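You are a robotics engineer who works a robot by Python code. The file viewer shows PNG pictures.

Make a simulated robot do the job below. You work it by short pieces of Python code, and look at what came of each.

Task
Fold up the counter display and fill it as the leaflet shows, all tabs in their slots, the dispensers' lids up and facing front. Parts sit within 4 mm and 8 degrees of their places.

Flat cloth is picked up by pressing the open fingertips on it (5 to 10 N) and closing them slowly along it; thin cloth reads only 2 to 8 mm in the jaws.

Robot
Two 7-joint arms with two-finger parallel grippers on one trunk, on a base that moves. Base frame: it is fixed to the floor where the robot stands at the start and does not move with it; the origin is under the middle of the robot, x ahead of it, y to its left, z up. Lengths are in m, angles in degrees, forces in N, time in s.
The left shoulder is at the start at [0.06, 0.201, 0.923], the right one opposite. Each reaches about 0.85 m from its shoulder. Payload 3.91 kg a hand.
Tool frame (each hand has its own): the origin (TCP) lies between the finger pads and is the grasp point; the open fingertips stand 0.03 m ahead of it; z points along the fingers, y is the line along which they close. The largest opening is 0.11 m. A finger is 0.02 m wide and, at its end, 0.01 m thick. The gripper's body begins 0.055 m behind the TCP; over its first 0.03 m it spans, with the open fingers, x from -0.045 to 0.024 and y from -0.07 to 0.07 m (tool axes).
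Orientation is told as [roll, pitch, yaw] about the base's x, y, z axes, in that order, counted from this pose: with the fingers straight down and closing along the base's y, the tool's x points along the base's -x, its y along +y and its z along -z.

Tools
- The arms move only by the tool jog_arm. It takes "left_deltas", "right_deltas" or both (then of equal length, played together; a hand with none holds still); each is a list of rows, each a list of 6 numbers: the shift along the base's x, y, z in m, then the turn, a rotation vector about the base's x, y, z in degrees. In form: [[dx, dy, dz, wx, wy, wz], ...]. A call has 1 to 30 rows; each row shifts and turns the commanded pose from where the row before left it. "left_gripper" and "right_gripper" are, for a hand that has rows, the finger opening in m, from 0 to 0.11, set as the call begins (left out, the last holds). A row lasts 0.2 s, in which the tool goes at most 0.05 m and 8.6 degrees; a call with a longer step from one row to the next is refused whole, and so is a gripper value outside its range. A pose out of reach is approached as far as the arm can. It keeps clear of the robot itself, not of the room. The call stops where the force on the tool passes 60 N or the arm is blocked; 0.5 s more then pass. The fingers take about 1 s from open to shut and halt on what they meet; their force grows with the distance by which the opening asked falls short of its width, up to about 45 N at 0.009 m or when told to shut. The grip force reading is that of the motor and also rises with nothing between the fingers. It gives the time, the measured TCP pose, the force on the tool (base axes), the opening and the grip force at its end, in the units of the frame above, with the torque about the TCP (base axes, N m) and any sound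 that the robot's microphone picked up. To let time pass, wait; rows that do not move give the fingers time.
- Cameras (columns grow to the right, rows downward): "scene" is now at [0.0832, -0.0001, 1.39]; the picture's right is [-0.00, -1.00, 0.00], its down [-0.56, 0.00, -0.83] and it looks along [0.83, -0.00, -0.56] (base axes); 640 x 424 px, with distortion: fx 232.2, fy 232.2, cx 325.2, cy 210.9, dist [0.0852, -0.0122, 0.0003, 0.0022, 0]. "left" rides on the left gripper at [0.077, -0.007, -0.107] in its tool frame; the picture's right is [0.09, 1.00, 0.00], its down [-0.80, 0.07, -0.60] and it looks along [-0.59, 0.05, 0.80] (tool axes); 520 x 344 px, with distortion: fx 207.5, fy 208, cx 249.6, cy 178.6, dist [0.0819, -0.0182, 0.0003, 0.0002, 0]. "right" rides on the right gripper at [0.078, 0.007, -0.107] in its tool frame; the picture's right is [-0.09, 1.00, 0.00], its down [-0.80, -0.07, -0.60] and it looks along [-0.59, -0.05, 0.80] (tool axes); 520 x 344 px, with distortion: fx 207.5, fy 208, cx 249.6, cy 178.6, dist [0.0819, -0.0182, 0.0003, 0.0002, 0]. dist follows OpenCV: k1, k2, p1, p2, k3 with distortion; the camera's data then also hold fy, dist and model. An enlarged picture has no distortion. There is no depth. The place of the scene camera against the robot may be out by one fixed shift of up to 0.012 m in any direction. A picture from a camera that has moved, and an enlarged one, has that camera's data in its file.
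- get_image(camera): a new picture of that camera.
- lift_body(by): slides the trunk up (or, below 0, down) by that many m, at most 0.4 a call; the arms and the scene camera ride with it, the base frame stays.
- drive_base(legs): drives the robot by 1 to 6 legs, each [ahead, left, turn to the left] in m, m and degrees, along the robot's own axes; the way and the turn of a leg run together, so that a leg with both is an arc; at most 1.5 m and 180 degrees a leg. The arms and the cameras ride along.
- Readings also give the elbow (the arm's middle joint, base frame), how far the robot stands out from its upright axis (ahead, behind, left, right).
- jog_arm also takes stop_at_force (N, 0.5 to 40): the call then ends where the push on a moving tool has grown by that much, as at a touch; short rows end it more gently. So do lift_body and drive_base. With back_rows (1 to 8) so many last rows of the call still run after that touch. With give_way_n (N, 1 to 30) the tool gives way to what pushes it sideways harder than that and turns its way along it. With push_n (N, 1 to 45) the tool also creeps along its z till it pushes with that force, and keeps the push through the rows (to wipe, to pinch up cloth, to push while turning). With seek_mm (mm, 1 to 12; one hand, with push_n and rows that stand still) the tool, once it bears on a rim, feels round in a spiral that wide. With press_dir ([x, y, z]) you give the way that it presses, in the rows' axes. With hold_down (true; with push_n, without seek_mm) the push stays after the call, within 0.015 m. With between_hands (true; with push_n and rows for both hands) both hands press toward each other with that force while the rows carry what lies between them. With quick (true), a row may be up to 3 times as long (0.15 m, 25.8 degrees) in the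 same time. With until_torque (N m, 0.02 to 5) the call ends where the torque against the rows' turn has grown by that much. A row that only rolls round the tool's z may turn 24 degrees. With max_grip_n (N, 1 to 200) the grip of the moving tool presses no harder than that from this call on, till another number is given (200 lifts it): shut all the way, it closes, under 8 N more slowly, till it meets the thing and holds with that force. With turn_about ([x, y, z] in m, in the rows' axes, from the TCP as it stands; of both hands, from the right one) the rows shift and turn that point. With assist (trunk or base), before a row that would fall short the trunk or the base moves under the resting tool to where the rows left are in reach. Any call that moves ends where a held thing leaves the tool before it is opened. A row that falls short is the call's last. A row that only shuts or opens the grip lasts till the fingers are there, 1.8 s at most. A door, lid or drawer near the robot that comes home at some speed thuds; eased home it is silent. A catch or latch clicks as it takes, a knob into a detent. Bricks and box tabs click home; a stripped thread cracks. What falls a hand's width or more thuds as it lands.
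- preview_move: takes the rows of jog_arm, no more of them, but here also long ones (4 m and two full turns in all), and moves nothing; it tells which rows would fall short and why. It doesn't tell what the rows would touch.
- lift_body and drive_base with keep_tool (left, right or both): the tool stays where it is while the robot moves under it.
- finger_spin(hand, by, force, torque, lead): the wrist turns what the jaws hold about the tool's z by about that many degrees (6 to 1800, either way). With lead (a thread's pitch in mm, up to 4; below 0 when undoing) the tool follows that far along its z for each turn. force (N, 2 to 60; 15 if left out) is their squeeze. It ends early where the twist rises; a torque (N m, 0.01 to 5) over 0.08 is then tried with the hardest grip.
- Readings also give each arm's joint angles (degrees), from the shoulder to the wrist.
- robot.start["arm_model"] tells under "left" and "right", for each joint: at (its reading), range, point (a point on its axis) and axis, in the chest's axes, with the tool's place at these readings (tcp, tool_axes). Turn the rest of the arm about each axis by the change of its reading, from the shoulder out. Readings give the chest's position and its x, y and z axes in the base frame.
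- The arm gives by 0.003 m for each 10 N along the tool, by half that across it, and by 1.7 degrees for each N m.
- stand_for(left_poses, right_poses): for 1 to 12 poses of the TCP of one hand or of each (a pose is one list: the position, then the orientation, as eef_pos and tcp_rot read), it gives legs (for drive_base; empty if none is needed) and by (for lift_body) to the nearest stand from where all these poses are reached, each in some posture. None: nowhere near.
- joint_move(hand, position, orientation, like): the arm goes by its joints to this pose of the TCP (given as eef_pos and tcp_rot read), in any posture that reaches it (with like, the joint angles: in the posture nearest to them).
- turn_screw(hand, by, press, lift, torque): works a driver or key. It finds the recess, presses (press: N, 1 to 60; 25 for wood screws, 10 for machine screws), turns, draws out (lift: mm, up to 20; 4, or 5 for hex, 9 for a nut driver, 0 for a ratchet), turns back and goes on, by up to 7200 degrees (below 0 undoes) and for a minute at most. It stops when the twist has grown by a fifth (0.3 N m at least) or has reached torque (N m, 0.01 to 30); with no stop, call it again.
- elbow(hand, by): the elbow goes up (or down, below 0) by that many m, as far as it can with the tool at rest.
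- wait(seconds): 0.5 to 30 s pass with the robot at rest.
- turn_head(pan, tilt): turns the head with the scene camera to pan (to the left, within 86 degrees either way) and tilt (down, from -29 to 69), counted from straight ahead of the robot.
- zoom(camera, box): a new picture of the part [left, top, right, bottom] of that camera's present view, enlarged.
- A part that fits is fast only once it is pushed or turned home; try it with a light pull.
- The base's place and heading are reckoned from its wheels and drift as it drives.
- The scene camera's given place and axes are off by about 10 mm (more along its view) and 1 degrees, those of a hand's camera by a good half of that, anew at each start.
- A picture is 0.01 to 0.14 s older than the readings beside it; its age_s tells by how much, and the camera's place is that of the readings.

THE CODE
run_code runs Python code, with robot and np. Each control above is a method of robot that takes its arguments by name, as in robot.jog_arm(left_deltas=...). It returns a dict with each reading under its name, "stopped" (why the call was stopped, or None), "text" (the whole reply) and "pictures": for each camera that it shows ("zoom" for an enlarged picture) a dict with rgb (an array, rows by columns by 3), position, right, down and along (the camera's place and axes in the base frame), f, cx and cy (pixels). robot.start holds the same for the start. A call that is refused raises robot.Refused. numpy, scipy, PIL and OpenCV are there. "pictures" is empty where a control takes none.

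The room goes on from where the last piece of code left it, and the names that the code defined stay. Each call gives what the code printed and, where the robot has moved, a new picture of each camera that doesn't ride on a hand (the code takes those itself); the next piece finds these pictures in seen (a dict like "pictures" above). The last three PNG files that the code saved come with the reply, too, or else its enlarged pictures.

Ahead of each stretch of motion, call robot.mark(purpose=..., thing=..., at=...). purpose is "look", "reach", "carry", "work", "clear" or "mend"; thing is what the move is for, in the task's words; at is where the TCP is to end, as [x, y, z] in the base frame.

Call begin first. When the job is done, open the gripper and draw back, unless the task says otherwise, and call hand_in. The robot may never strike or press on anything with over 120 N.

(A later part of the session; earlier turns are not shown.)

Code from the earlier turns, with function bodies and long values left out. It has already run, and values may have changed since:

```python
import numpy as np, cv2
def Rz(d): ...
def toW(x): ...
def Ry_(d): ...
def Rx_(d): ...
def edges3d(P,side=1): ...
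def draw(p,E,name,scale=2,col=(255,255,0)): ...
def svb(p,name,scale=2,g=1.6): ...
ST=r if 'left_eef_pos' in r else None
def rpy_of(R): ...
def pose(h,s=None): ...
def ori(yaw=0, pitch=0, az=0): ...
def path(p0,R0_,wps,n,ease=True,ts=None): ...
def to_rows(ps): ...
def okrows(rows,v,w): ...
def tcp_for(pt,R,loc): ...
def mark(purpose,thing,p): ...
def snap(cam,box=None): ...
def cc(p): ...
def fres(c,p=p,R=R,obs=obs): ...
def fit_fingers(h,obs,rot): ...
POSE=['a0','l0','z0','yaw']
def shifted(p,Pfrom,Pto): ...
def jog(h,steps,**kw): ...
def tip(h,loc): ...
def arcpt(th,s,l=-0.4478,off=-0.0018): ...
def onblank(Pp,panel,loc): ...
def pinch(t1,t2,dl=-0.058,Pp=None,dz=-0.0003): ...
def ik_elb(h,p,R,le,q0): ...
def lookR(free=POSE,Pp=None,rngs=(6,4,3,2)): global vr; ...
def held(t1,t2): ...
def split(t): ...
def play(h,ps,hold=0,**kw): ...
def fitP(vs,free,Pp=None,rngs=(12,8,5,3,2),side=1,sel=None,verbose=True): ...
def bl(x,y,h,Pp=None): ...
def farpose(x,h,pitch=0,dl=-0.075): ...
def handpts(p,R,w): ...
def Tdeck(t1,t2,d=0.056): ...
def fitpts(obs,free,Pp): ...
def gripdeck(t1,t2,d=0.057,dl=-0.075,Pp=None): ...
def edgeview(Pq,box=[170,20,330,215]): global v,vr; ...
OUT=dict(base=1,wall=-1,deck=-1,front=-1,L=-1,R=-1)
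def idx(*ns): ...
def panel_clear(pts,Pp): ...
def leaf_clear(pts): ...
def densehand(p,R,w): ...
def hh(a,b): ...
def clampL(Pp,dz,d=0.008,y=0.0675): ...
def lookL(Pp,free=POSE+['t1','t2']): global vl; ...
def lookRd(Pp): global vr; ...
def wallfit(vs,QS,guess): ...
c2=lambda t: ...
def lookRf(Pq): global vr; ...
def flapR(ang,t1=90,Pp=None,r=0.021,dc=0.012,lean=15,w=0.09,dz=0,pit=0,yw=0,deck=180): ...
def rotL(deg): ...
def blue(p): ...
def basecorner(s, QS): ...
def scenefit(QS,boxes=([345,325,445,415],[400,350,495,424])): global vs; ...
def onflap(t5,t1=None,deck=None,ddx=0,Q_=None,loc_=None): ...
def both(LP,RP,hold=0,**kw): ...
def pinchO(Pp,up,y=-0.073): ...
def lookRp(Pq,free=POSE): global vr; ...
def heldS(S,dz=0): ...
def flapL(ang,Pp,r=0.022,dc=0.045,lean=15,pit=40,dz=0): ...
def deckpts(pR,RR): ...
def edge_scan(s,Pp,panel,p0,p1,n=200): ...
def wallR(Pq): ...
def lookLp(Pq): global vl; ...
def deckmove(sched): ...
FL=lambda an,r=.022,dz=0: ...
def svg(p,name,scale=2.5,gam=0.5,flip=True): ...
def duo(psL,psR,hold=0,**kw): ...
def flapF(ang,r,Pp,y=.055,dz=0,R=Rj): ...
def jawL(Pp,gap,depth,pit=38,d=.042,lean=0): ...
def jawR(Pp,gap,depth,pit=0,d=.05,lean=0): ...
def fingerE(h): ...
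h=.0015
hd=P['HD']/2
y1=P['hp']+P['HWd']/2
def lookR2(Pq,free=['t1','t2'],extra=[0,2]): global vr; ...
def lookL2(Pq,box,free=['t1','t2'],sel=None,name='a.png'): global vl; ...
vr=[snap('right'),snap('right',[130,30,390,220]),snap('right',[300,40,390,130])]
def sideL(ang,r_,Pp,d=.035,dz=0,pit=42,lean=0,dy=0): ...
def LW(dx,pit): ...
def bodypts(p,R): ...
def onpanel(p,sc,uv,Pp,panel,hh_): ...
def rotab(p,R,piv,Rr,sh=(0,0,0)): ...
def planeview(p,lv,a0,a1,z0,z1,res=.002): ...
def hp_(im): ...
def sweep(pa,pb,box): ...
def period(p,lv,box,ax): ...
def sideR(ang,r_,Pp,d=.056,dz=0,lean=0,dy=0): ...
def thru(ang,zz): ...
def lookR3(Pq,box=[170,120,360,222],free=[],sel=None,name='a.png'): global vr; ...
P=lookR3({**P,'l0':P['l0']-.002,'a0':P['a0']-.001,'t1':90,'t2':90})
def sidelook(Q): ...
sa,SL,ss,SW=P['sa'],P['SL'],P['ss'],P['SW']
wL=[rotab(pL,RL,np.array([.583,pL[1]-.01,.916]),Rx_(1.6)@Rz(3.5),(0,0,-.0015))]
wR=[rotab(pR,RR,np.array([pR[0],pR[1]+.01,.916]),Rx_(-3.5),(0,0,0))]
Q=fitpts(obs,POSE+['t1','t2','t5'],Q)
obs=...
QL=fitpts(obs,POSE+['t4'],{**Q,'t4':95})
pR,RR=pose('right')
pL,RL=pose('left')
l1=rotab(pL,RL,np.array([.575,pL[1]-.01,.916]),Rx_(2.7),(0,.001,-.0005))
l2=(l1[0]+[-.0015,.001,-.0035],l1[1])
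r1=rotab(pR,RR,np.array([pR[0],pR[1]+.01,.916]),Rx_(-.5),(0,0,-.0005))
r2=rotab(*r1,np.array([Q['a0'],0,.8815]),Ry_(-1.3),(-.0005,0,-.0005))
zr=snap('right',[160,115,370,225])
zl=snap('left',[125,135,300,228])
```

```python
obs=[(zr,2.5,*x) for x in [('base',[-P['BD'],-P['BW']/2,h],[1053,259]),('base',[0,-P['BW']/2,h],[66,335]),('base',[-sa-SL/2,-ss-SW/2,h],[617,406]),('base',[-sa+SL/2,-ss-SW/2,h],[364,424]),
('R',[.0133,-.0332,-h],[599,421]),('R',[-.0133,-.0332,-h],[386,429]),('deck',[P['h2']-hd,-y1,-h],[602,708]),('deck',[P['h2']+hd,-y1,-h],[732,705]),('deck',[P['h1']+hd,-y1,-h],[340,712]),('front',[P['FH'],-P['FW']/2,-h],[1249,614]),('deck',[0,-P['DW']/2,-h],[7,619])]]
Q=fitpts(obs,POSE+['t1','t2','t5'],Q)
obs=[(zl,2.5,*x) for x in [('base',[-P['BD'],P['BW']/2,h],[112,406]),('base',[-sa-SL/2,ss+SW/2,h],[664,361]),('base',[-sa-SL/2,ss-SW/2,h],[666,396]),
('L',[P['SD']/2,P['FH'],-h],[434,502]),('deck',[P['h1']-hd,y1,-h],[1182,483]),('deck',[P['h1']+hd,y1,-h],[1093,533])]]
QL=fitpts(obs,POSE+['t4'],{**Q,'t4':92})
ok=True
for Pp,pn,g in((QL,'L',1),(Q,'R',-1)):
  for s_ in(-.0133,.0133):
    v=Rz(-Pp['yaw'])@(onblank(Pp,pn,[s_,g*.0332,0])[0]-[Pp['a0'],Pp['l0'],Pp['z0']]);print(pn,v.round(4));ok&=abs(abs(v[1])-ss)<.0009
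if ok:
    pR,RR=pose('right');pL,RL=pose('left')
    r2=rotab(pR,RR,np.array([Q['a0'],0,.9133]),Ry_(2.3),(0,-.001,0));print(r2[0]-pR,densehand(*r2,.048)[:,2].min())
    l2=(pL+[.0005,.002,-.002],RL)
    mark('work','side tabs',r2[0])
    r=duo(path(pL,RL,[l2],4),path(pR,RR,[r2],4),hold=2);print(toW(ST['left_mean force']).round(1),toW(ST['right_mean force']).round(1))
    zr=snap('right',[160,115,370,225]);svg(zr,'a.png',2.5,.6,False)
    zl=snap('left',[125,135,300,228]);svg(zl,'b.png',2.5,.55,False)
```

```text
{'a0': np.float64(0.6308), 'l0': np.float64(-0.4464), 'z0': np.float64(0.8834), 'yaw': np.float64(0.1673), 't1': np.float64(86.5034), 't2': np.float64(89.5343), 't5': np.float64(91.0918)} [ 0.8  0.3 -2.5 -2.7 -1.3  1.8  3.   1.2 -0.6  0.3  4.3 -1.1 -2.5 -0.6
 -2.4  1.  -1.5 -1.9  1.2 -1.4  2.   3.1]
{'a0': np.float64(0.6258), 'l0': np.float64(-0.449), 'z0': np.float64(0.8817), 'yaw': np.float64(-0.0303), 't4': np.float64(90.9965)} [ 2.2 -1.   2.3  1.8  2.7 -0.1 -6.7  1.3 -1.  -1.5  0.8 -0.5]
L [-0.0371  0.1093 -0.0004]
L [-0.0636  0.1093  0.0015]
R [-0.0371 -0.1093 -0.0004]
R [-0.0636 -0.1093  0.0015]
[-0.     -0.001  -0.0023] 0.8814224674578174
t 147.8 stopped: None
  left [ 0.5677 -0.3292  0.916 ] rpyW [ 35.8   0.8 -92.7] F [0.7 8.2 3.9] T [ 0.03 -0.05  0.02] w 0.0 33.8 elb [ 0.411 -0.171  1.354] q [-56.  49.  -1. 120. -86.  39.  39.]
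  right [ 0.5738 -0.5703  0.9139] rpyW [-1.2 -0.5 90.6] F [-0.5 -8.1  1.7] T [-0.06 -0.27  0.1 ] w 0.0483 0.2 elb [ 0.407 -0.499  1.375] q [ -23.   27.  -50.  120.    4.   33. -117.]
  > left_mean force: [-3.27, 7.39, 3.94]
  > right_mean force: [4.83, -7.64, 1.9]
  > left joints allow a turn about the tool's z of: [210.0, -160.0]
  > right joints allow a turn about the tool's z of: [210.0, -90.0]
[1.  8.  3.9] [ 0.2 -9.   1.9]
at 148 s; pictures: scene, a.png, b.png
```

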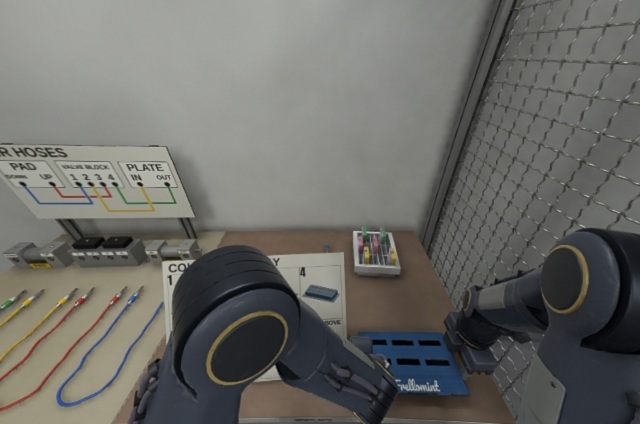

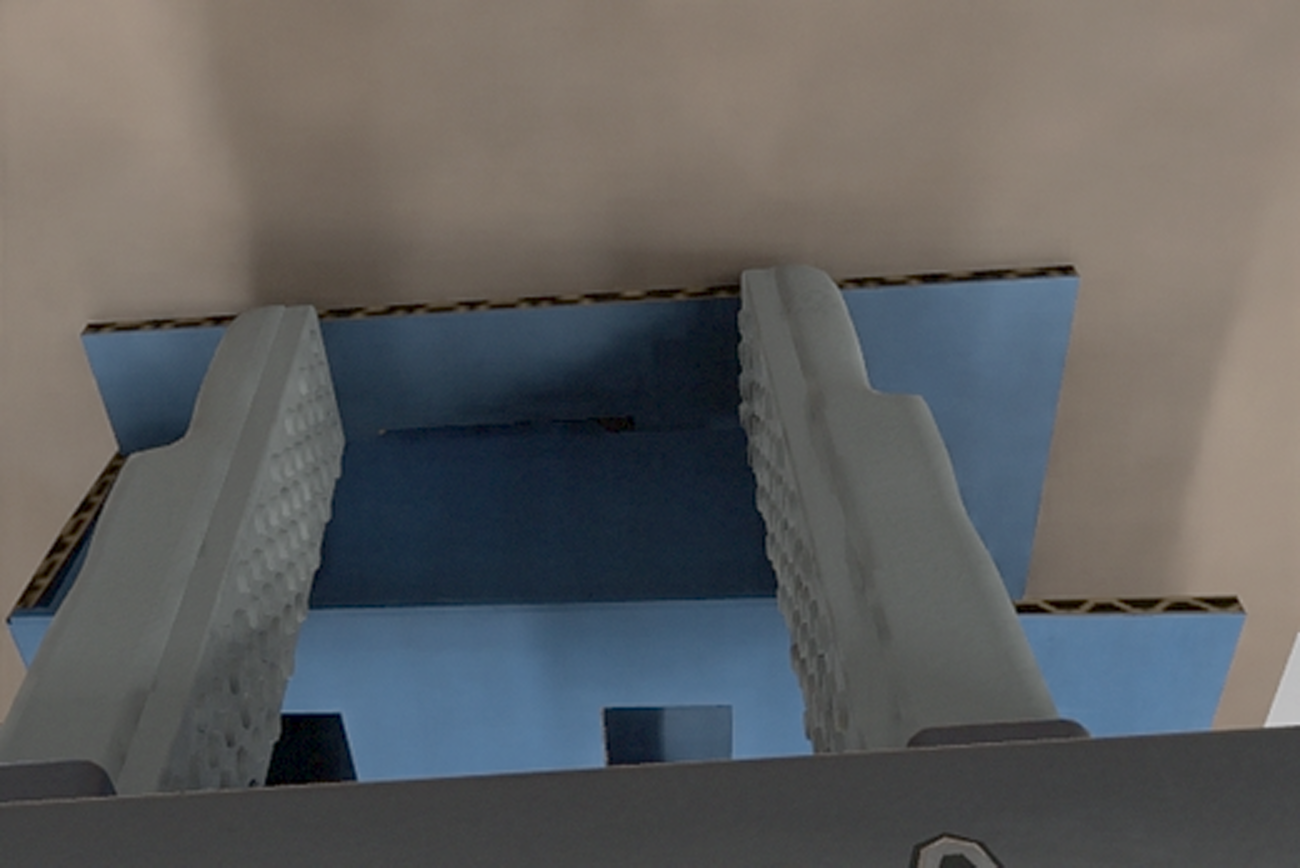

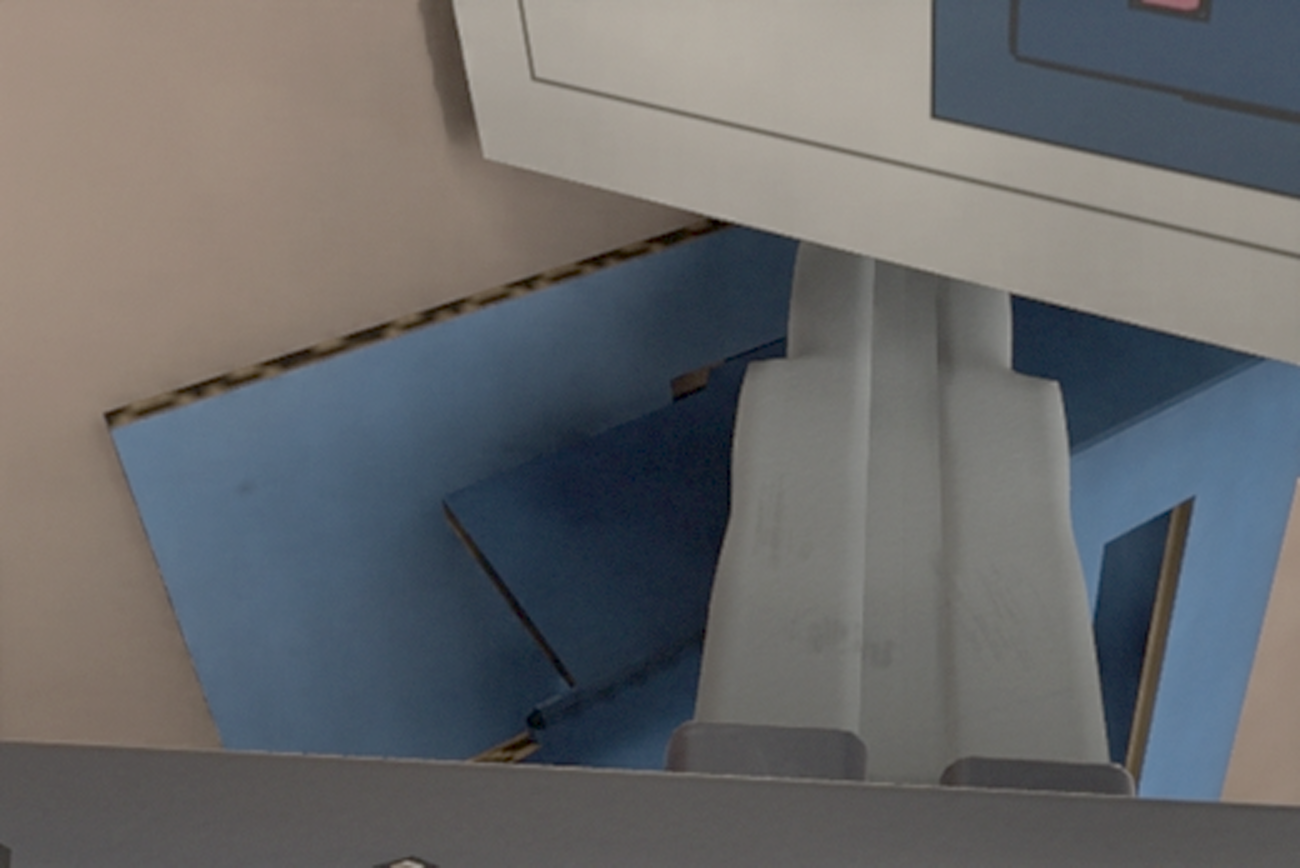

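```python
pR,RR=pose('right');pL,RL=pose('left')
l1=rotab(pL,RL,np.array([.575,pL[1]-.01,.915]),Rx_(1.5),(-.003,0,-.003));l2=(l1[0]+[0,.007,.003],l1[1])
r1=rotab(pR,RR,np.array([pR[0],pR[1]+.01,.887]),Rx_(2.5)@Ry_(1),(-.002,0,0));r2=rotab(*r1,r1[0],Rx_(-3),(0,-.007,.002))
mark('work','side tabs',r2[0])
r=duo(path(pL,RL,[l1],3)+path(*l1,[l2],4)[1:],path(pR,RR,[r1],3)+path(*r1,[r2],4)[1:])
zr=snap('right',[160,115,370,225]);svg(zr,'a.png',2.5,.6,False)
zl=snap('left',[125,135,300,228]);svg(zl,'b.png',2.5,.55,False)
```

```text
t 149.7 stopped: None
  left [ 0.5644 -0.3229  0.9155] rpyW [ 35.7   2.2 -93.1] F [-0.1 -0.9  0.1] T [-0.05 -0.02  0.02] w 0.0 34.2 elb [ 0.408 -0.171  1.354] q [-57.  49.  -1. 120. -85.  40.  38.]
  right [ 0.5708 -0.5758  0.9156] rpyW [-2.2  0.  90.5] F [-0.5 -1.1  0.3] T [-0.01  0.01 -0.01] w 0.0483 0.1 elb [ 0.405 -0.496  1.379] q [ -24.   26.  -52.  120.    5.   32. -118.]
  > left joints allow a turn about the tool's z of: [210.0, -160.0]
  > right joints allow a turn about the tool's z of: [220.0, -80.0]
  > heard: click, click
at 150 s; pictures: scene, a.png, b.png
```

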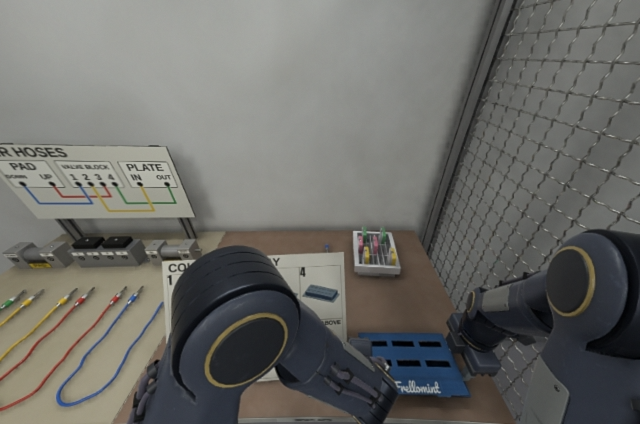

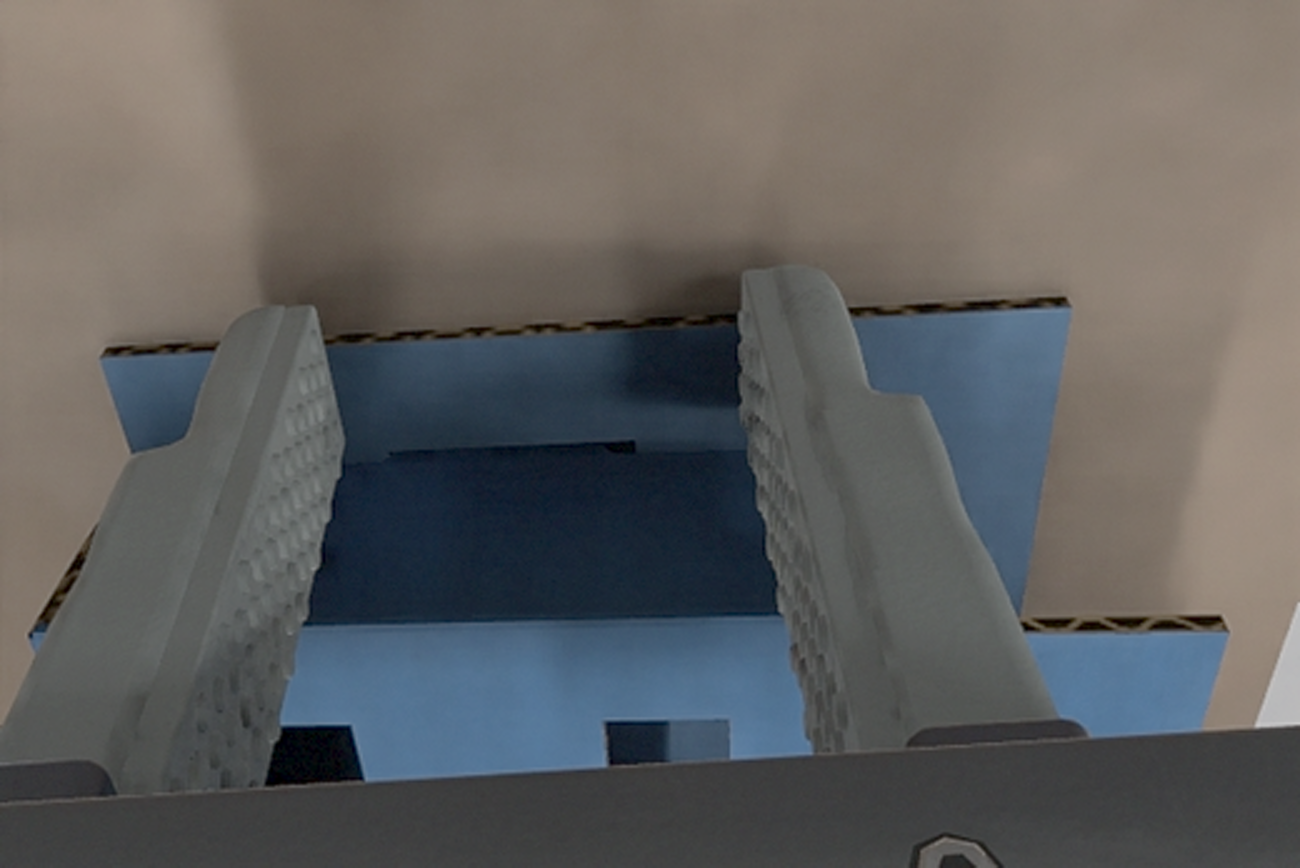

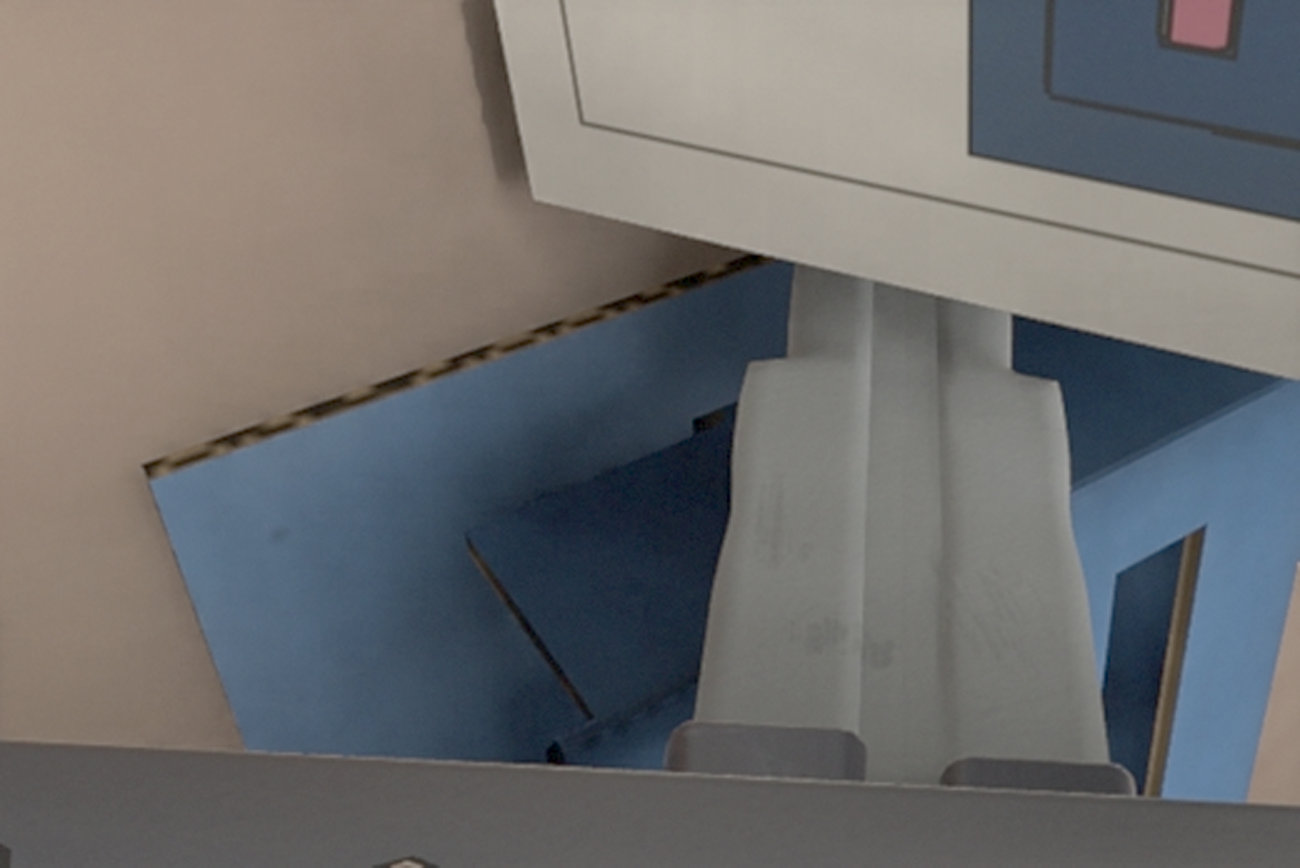

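```python
P=lookR3({**Q,'t1':89,'t2':90.5,'t3':0,'t4':91,'t5':91,'z0':.8825,'a0':.628,'l0':-.448},free=['t1','t2'],sel=idx('deck','front')+[0,2,4])
def wipeF(Pp,w,depth,tilt=0,slack=.002,y=-.066):
    # rear pad near the back hole's front edge at deck level; depth = front fingertip below the deck's mid-plane
    x,Rd=onblank(Pp,'deck',[Pp['h1']+Pp['HD']/2-slack,y,0]);R=Rz(Pp['yaw'])@ori(90,tilt)
    s=.03-(depth-w*np.sin(np.radians(tilt)))/np.cos(np.radians(tilt))
    return tcp_for(x,R,[0,-w/2,s]),R
e=wipeF(P,.085,-.016,-4);print(e[0],rpy_of(e[1]),e[0]+e[1]@[0,-.0425,.03],e[0]+e[1]@[0,.0425,.03])
pR,RR=pose('right');pL,RL=pose('left')
wR=[(pR+[-.002,-.002,.038],RR),(e[0]+[.004,-.03,.004],e[1]),e]
wL=[(pL+[-.03,0,.045],RL),(pL+[-.075,.02,.09],ori(-90,33)),(np.array([.465,-.17,1.04]),ori(-90,28))]
psR=path(pR,RR,wR,9,ts=[0,.4,.72,1]);psL=path(pL,RL,wL,10)
print([leaf_clear(densehand(*w,0)) for w in psL],[panel_clear(densehand(*w,.085),P)[1] for w in psR])
o=robot.preview_move(left_deltas=to_rows(psL),right_deltas=to_rows(psR)+[[0.]*6]);print(o['text'])
if 'every row' in o['text']:
    mark('reach','front flap',e[0])
    r=duo(psL,psR,right_gripper=.085)
    P=lookR3(P,[120,20,400,222],free=['z0','t1','t2'],sel=idx('deck','front')+[0,2,4])
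    zs=snap('scene',[340,320,490,420]);svb(zs,'c.png',2,1.4)
```

```text
{'a0': 0.6265, 'l0': -0.448, 'yaw': 0.1437, 't1': 85.2524, 't2': 93.4006} 0.2 116
[ 0.5575 -0.5142  0.9564] [ 4.     -0.     90.1437] [ 0.5978 -0.5141  0.9235] [ 0.513  -0.5143  0.9294]
[0.009, 0.009, 0.0095, 0.0225, 0.0552, 0.0772, 0.0902, 0.1, 0.1056, 0.1064, 0.1062] [0.0011, 0.0055, 0.0074, 0.0096, 0.0119, 0.0128, 0.0122, 0.0111, 0.0091, 0.0081]
every row is in reach
t 152.8 stopped: None
  left [ 0.4642 -0.1696  1.0404] rpyW [ 27.7   0.  -89.8] F [-0.7 -0.4  0.3] T [ 0.01  0.03 -0.02] w 0.0 34.0 elb [0.264 0.07  1.391] q [-49.  -1.  10. 141. -46.  51.  -3.]
  right [ 0.5576 -0.5136  0.9555] rpyW [ 4.4 -0.1 90.2] F [ 0.6  0.6 -0.9] T [-0.03  0.02  0.  ] w 0.0854 0.0 elb [ 0.369 -0.47   1.392] q [ -42.   24.  -57.  120.   -0.   46. -102.]
  > left joints allow a turn about the tool's z of: [170.0, -170.0]
  > right joints allow a turn about the tool's z of: [270.0, -90.0]
{'a0': 0.627, 'l0': -0.4477, 'yaw': 0.2244, 'z0': 0.883, 't1': 85.2393, 't2': 93.6816} 0.13 311
at 153 s; pictures: scene, a.png, c.png
```

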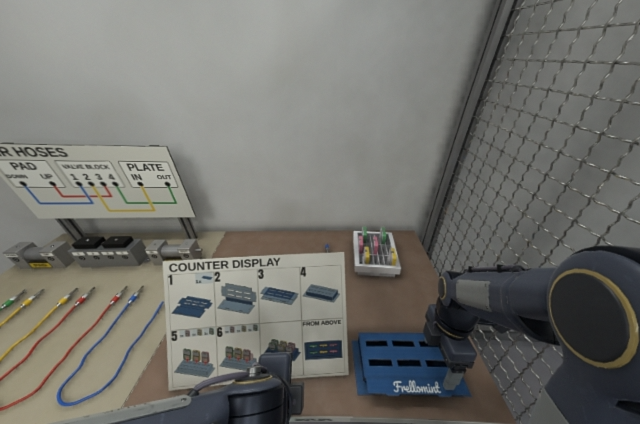

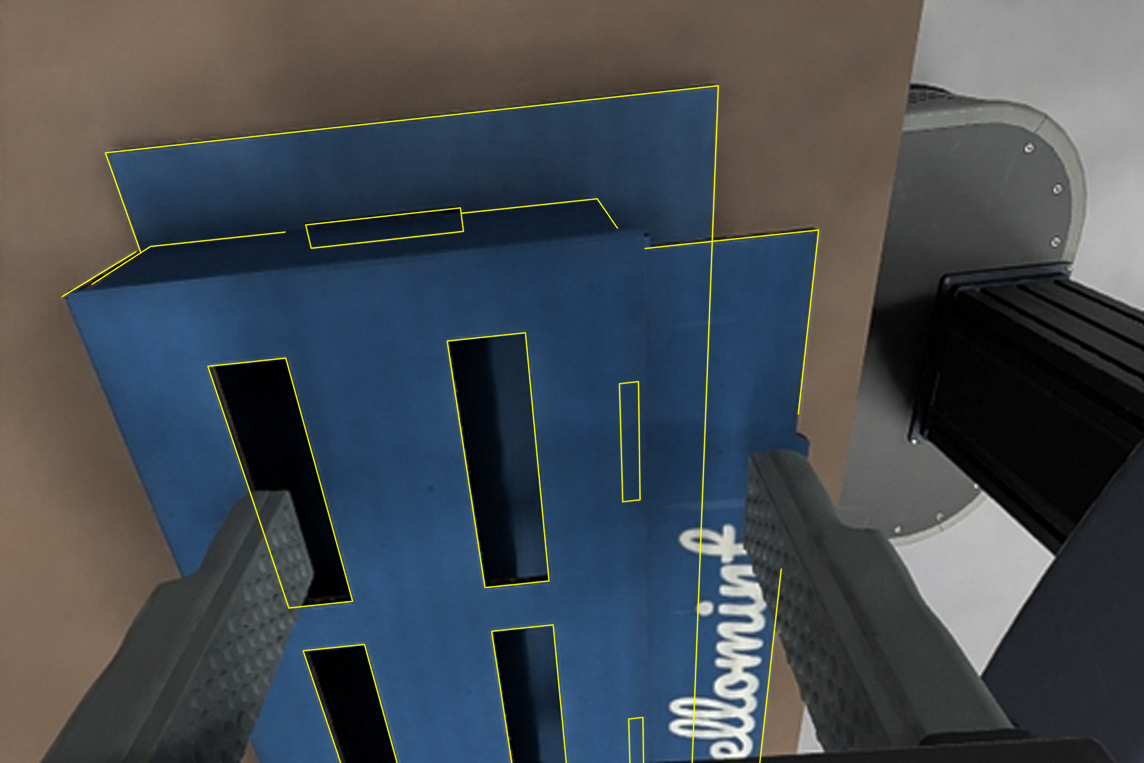

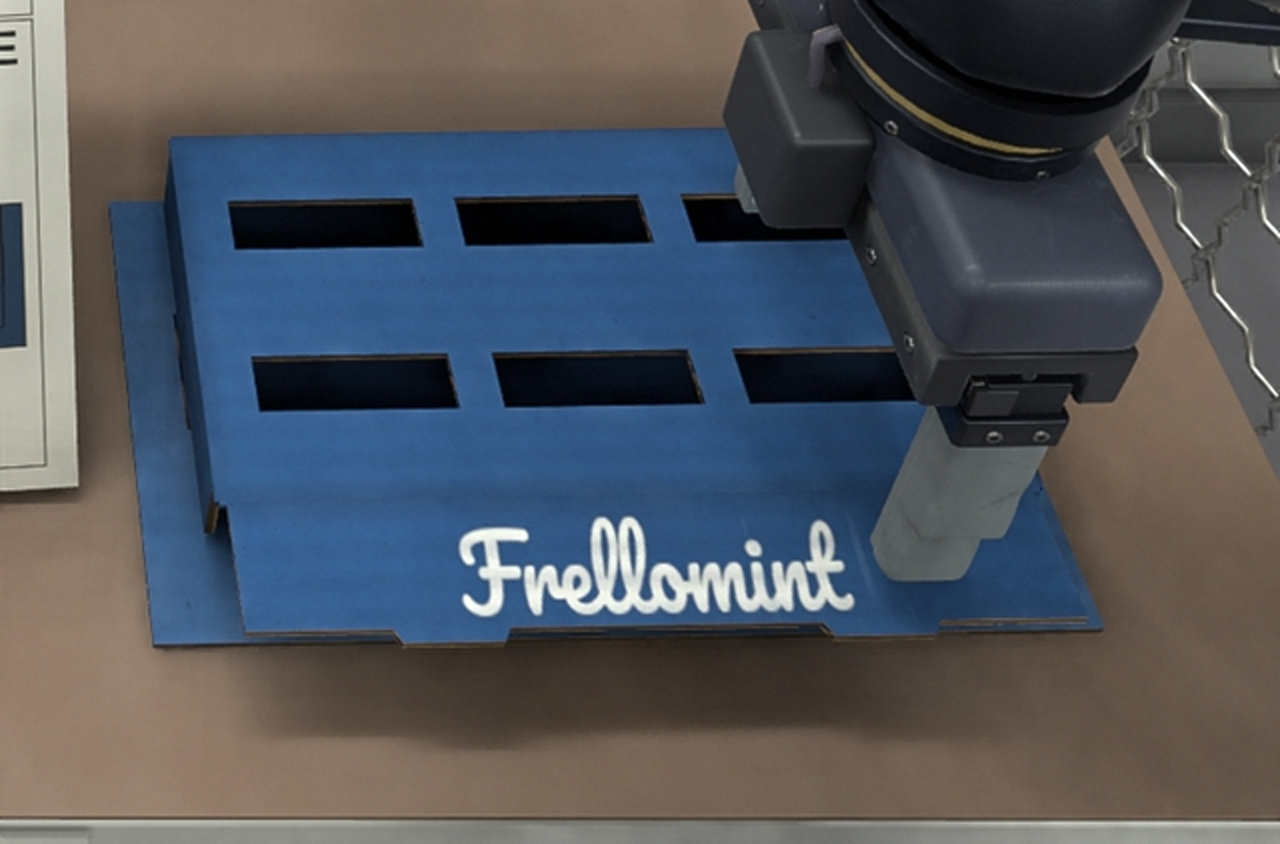

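```python
pR,RR=pose('right')
wR=[wipeF(P,.0854,0,-4),wipeF(P,.0854,.013,-1.5),wipeF(P,.0854,.027,3)]
mark('work','front flap',wR[-1][0])
r=duo(None,path(pR,RR,wR,8),stop_at_force=20)
def lookF(Pq,t3):
    global vr
    vr=[snap('right'),snap('right',[100,0,420,222])]
    Q=fitP([cc(p) for p in vr],POSE+['t1','t2'],{**Pq,'t3':t3},rngs=(10,8,6,4,3,2),side=OUT,sel=idx('deck')+[0,2,4]);print('deck',round(Q['t1']+Q['t2'],1))
    draw(cc(vr[1]),edges3d(Q,OUT),'a.png',2.2)
    svg(snap('scene',[355,345,480,415]),'c.png',2.4,.7,False);return Q
Q=lookF({**P,'a0':P['a0']+.002},55)
```

```text
t 155.4 stopped: None
  left [ 0.464  -0.1694  1.0404] rpyW [ 27.7   0.  -89.8] F [0.9 0.2 0. ] T [ 0.03 -0.03  0.03] w 0.0 34.0 elb [0.264 0.07  1.391] q [-49.  -1.  10. 141. -46.  51.  -3.]
  right [ 0.5541 -0.5145  0.919 ] rpyW [-3.1  0.1 90.3] F [-0.3  0.7  5.8] T [0.01 0.15 0.02] w 0.0856 2.9 elb [ 0.382 -0.472  1.387] q [ -37.   25.  -54.  128.    2.   29. -106.]
  > right joints allow a turn about the tool's z of: [340.0, -100.0]
{'a0': 0.6299, 'l0': -0.4477, 'z0': 0.8815, 'yaw': 0.58, 't1': 87.4252, 't2': 92.6131} 0.15 232
deck 180.0
at 155 s; pictures: scene, a.png, c.png
```

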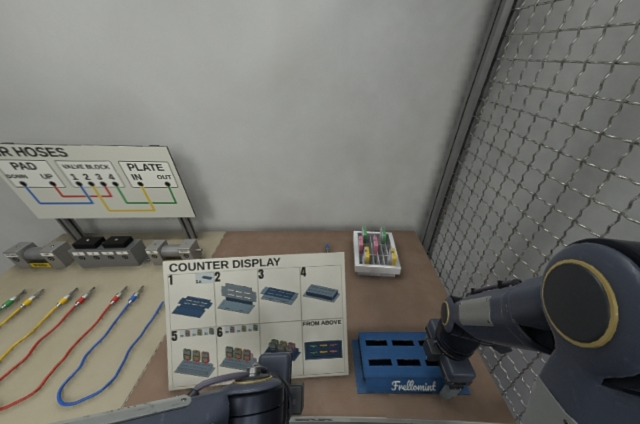

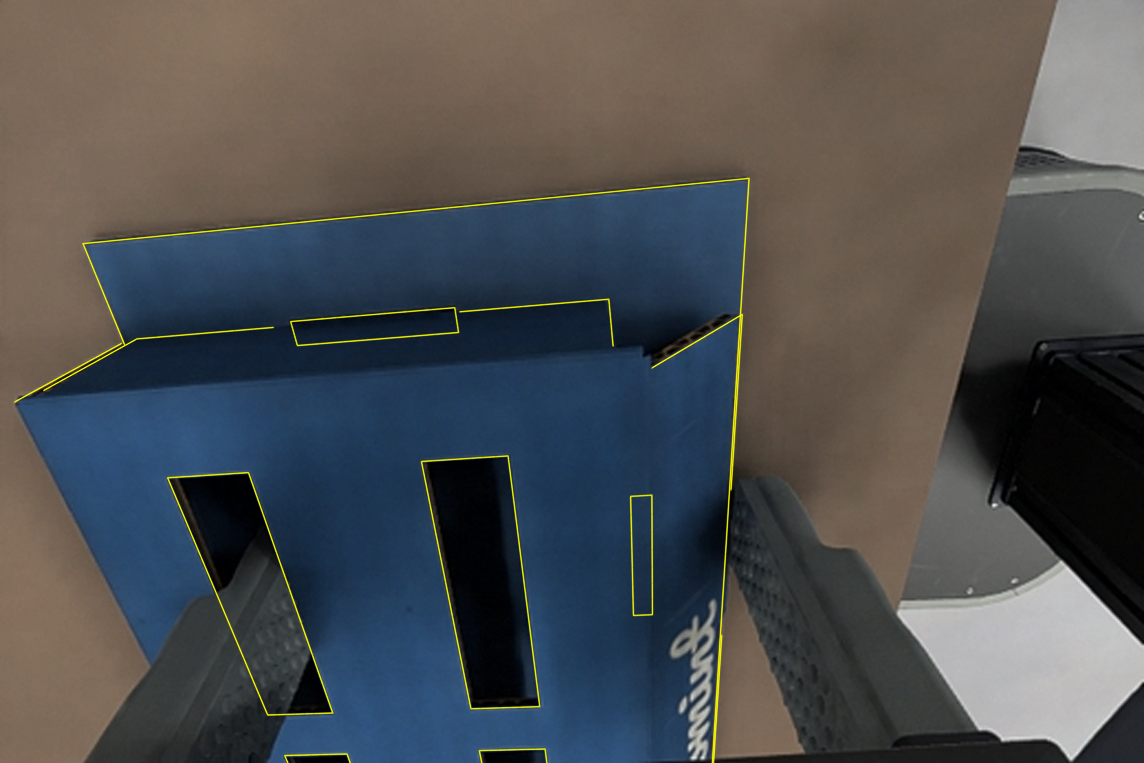

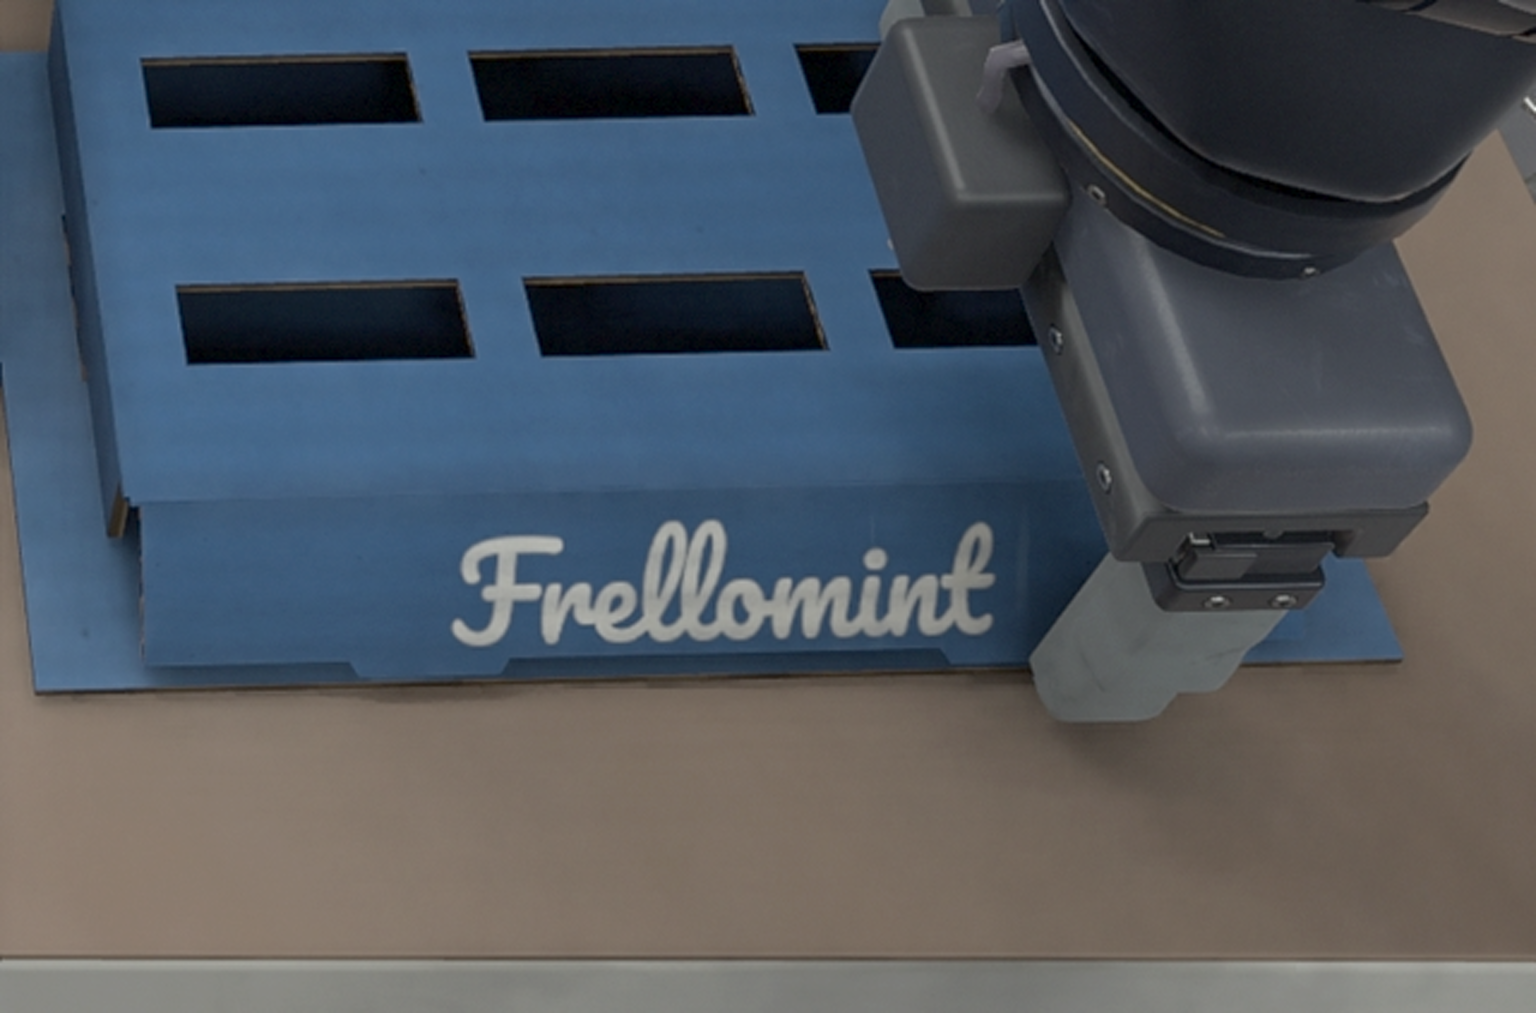

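```python
pR,RR=pose('right')
e=(pR+[.006,0,.001],RR)
mark('work','front tabs',e[0])
r=duo(None,path(pR,RR,[e],3),hold=3,right_gripper=.062);print(toW(ST['right_mean force']).round(1))
Q=lookF({**Q,'a0':Q['a0']+pose('right')[0][0]-pR[0]-(.0856-ST['right_gripper_width'])/2},90 if ST['right_gripper_width']<.072 else 68)
```

```text
t 156.8 stopped: None
  left [ 0.4641 -0.1694  1.0402] rpyW [ 27.7   0.  -89.8] F [-0.4 -0.6  0.2] T [ 0.02 -0.   -0.02] w 0.0 34.0 elb [0.264 0.07  1.391] q [-49.  -1.  10. 141. -46.  51.  -3.]
  right [ 0.5604 -0.5144  0.9215] rpyW [-2.9  0.  90.3] F [1.4 0.1 4.5] T [0.12 0.21 0.02] w 0.0665 19.9 elb [ 0.386 -0.473  1.389] q [ -36.   26.  -53.  126.    2.   30. -105.]
  > left_mean force: [-0.12, 0.14, 0.26]
  > right_mean force: [0.48, 0.19, 6.81]
  > right joints allow a turn about the tool's z of: [330.0, -100.0]
[ 0.5 -0.1  6.8]
{'a0': 0.6282, 'l0': -0.4468, 'z0': 0.8817, 'yaw': 0.238, 't1': 88.488, 't2': 90.0091} 0.14 205
deck 178.5
at 157 s; pictures: scene, a.png, c.png
```

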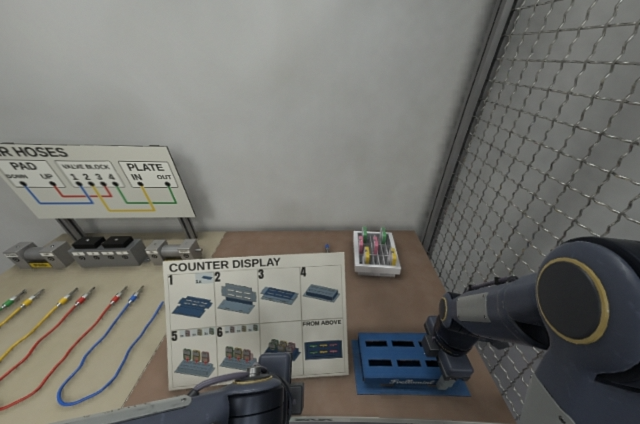

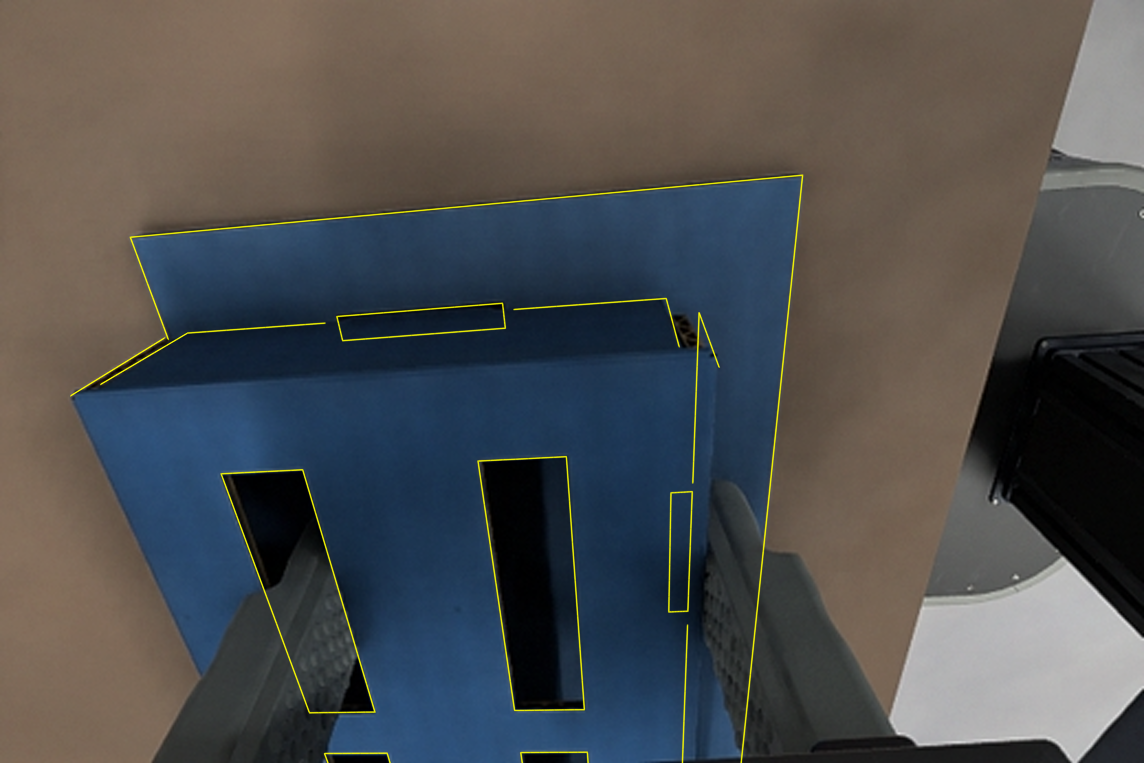

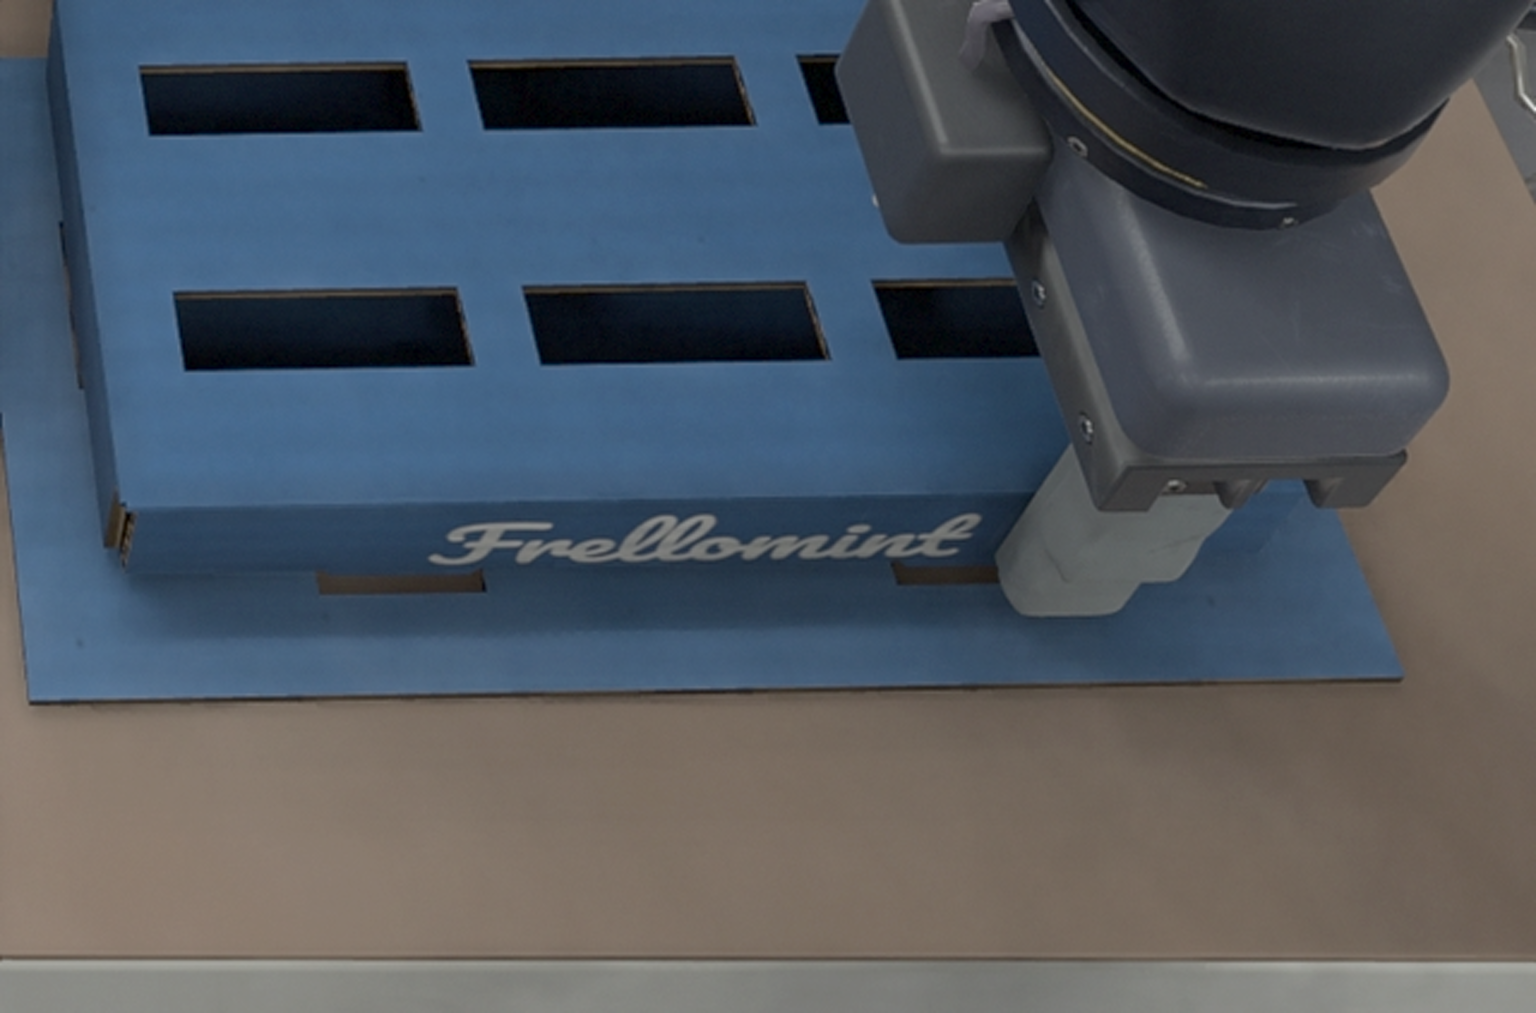

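```python
pR,RR=pose('right')
e=(pR+[-.0015,0,-.002],RR)
mark('work','front tabs',e[0])
r=duo(None,path(pR,RR,[e],3),hold=2,right_gripper=.070);print(toW(ST['right_mean force']).round(1))
Q=lookF(Q,90)
```

```text
t 158.3 stopped: None
  left [ 0.4641 -0.1694  1.0403] rpyW [ 27.7   0.  -89.8] F [-0.8 -0.5 -0.5] T [ 0.   -0.01 -0.02] w 0.0 33.7 elb [0.264 0.07  1.391] q [-49.  -1.  10. 141. -46.  51.  -3.]
  right [ 0.5581 -0.5129  0.9203] rpyW [-3.2  0.1 90.4] F [2.  0.7 4.3] T [-0.01  0.08 -0.01] w 0.0711 3.6 elb [ 0.386 -0.473  1.389] q [ -36.   26.  -53.  127.    2.   29. -105.]
  > left_mean force: [0.02, 0.12, -0.1]
  > right_mean force: [1.64, 0.79, 4.5]
  > right joints allow a turn about the tool's z of: [340.0, -100.0]
[ 1.8 -0.2  4.5]
{'a0': 0.6288, 'l0': -0.4469, 'z0': 0.8822, 'yaw': 0.1788, 't1': 88.1314, 't2': 90.267} 0.12 212
deck 178.4
at 158 s; pictures: scene, a.png, c.png
```

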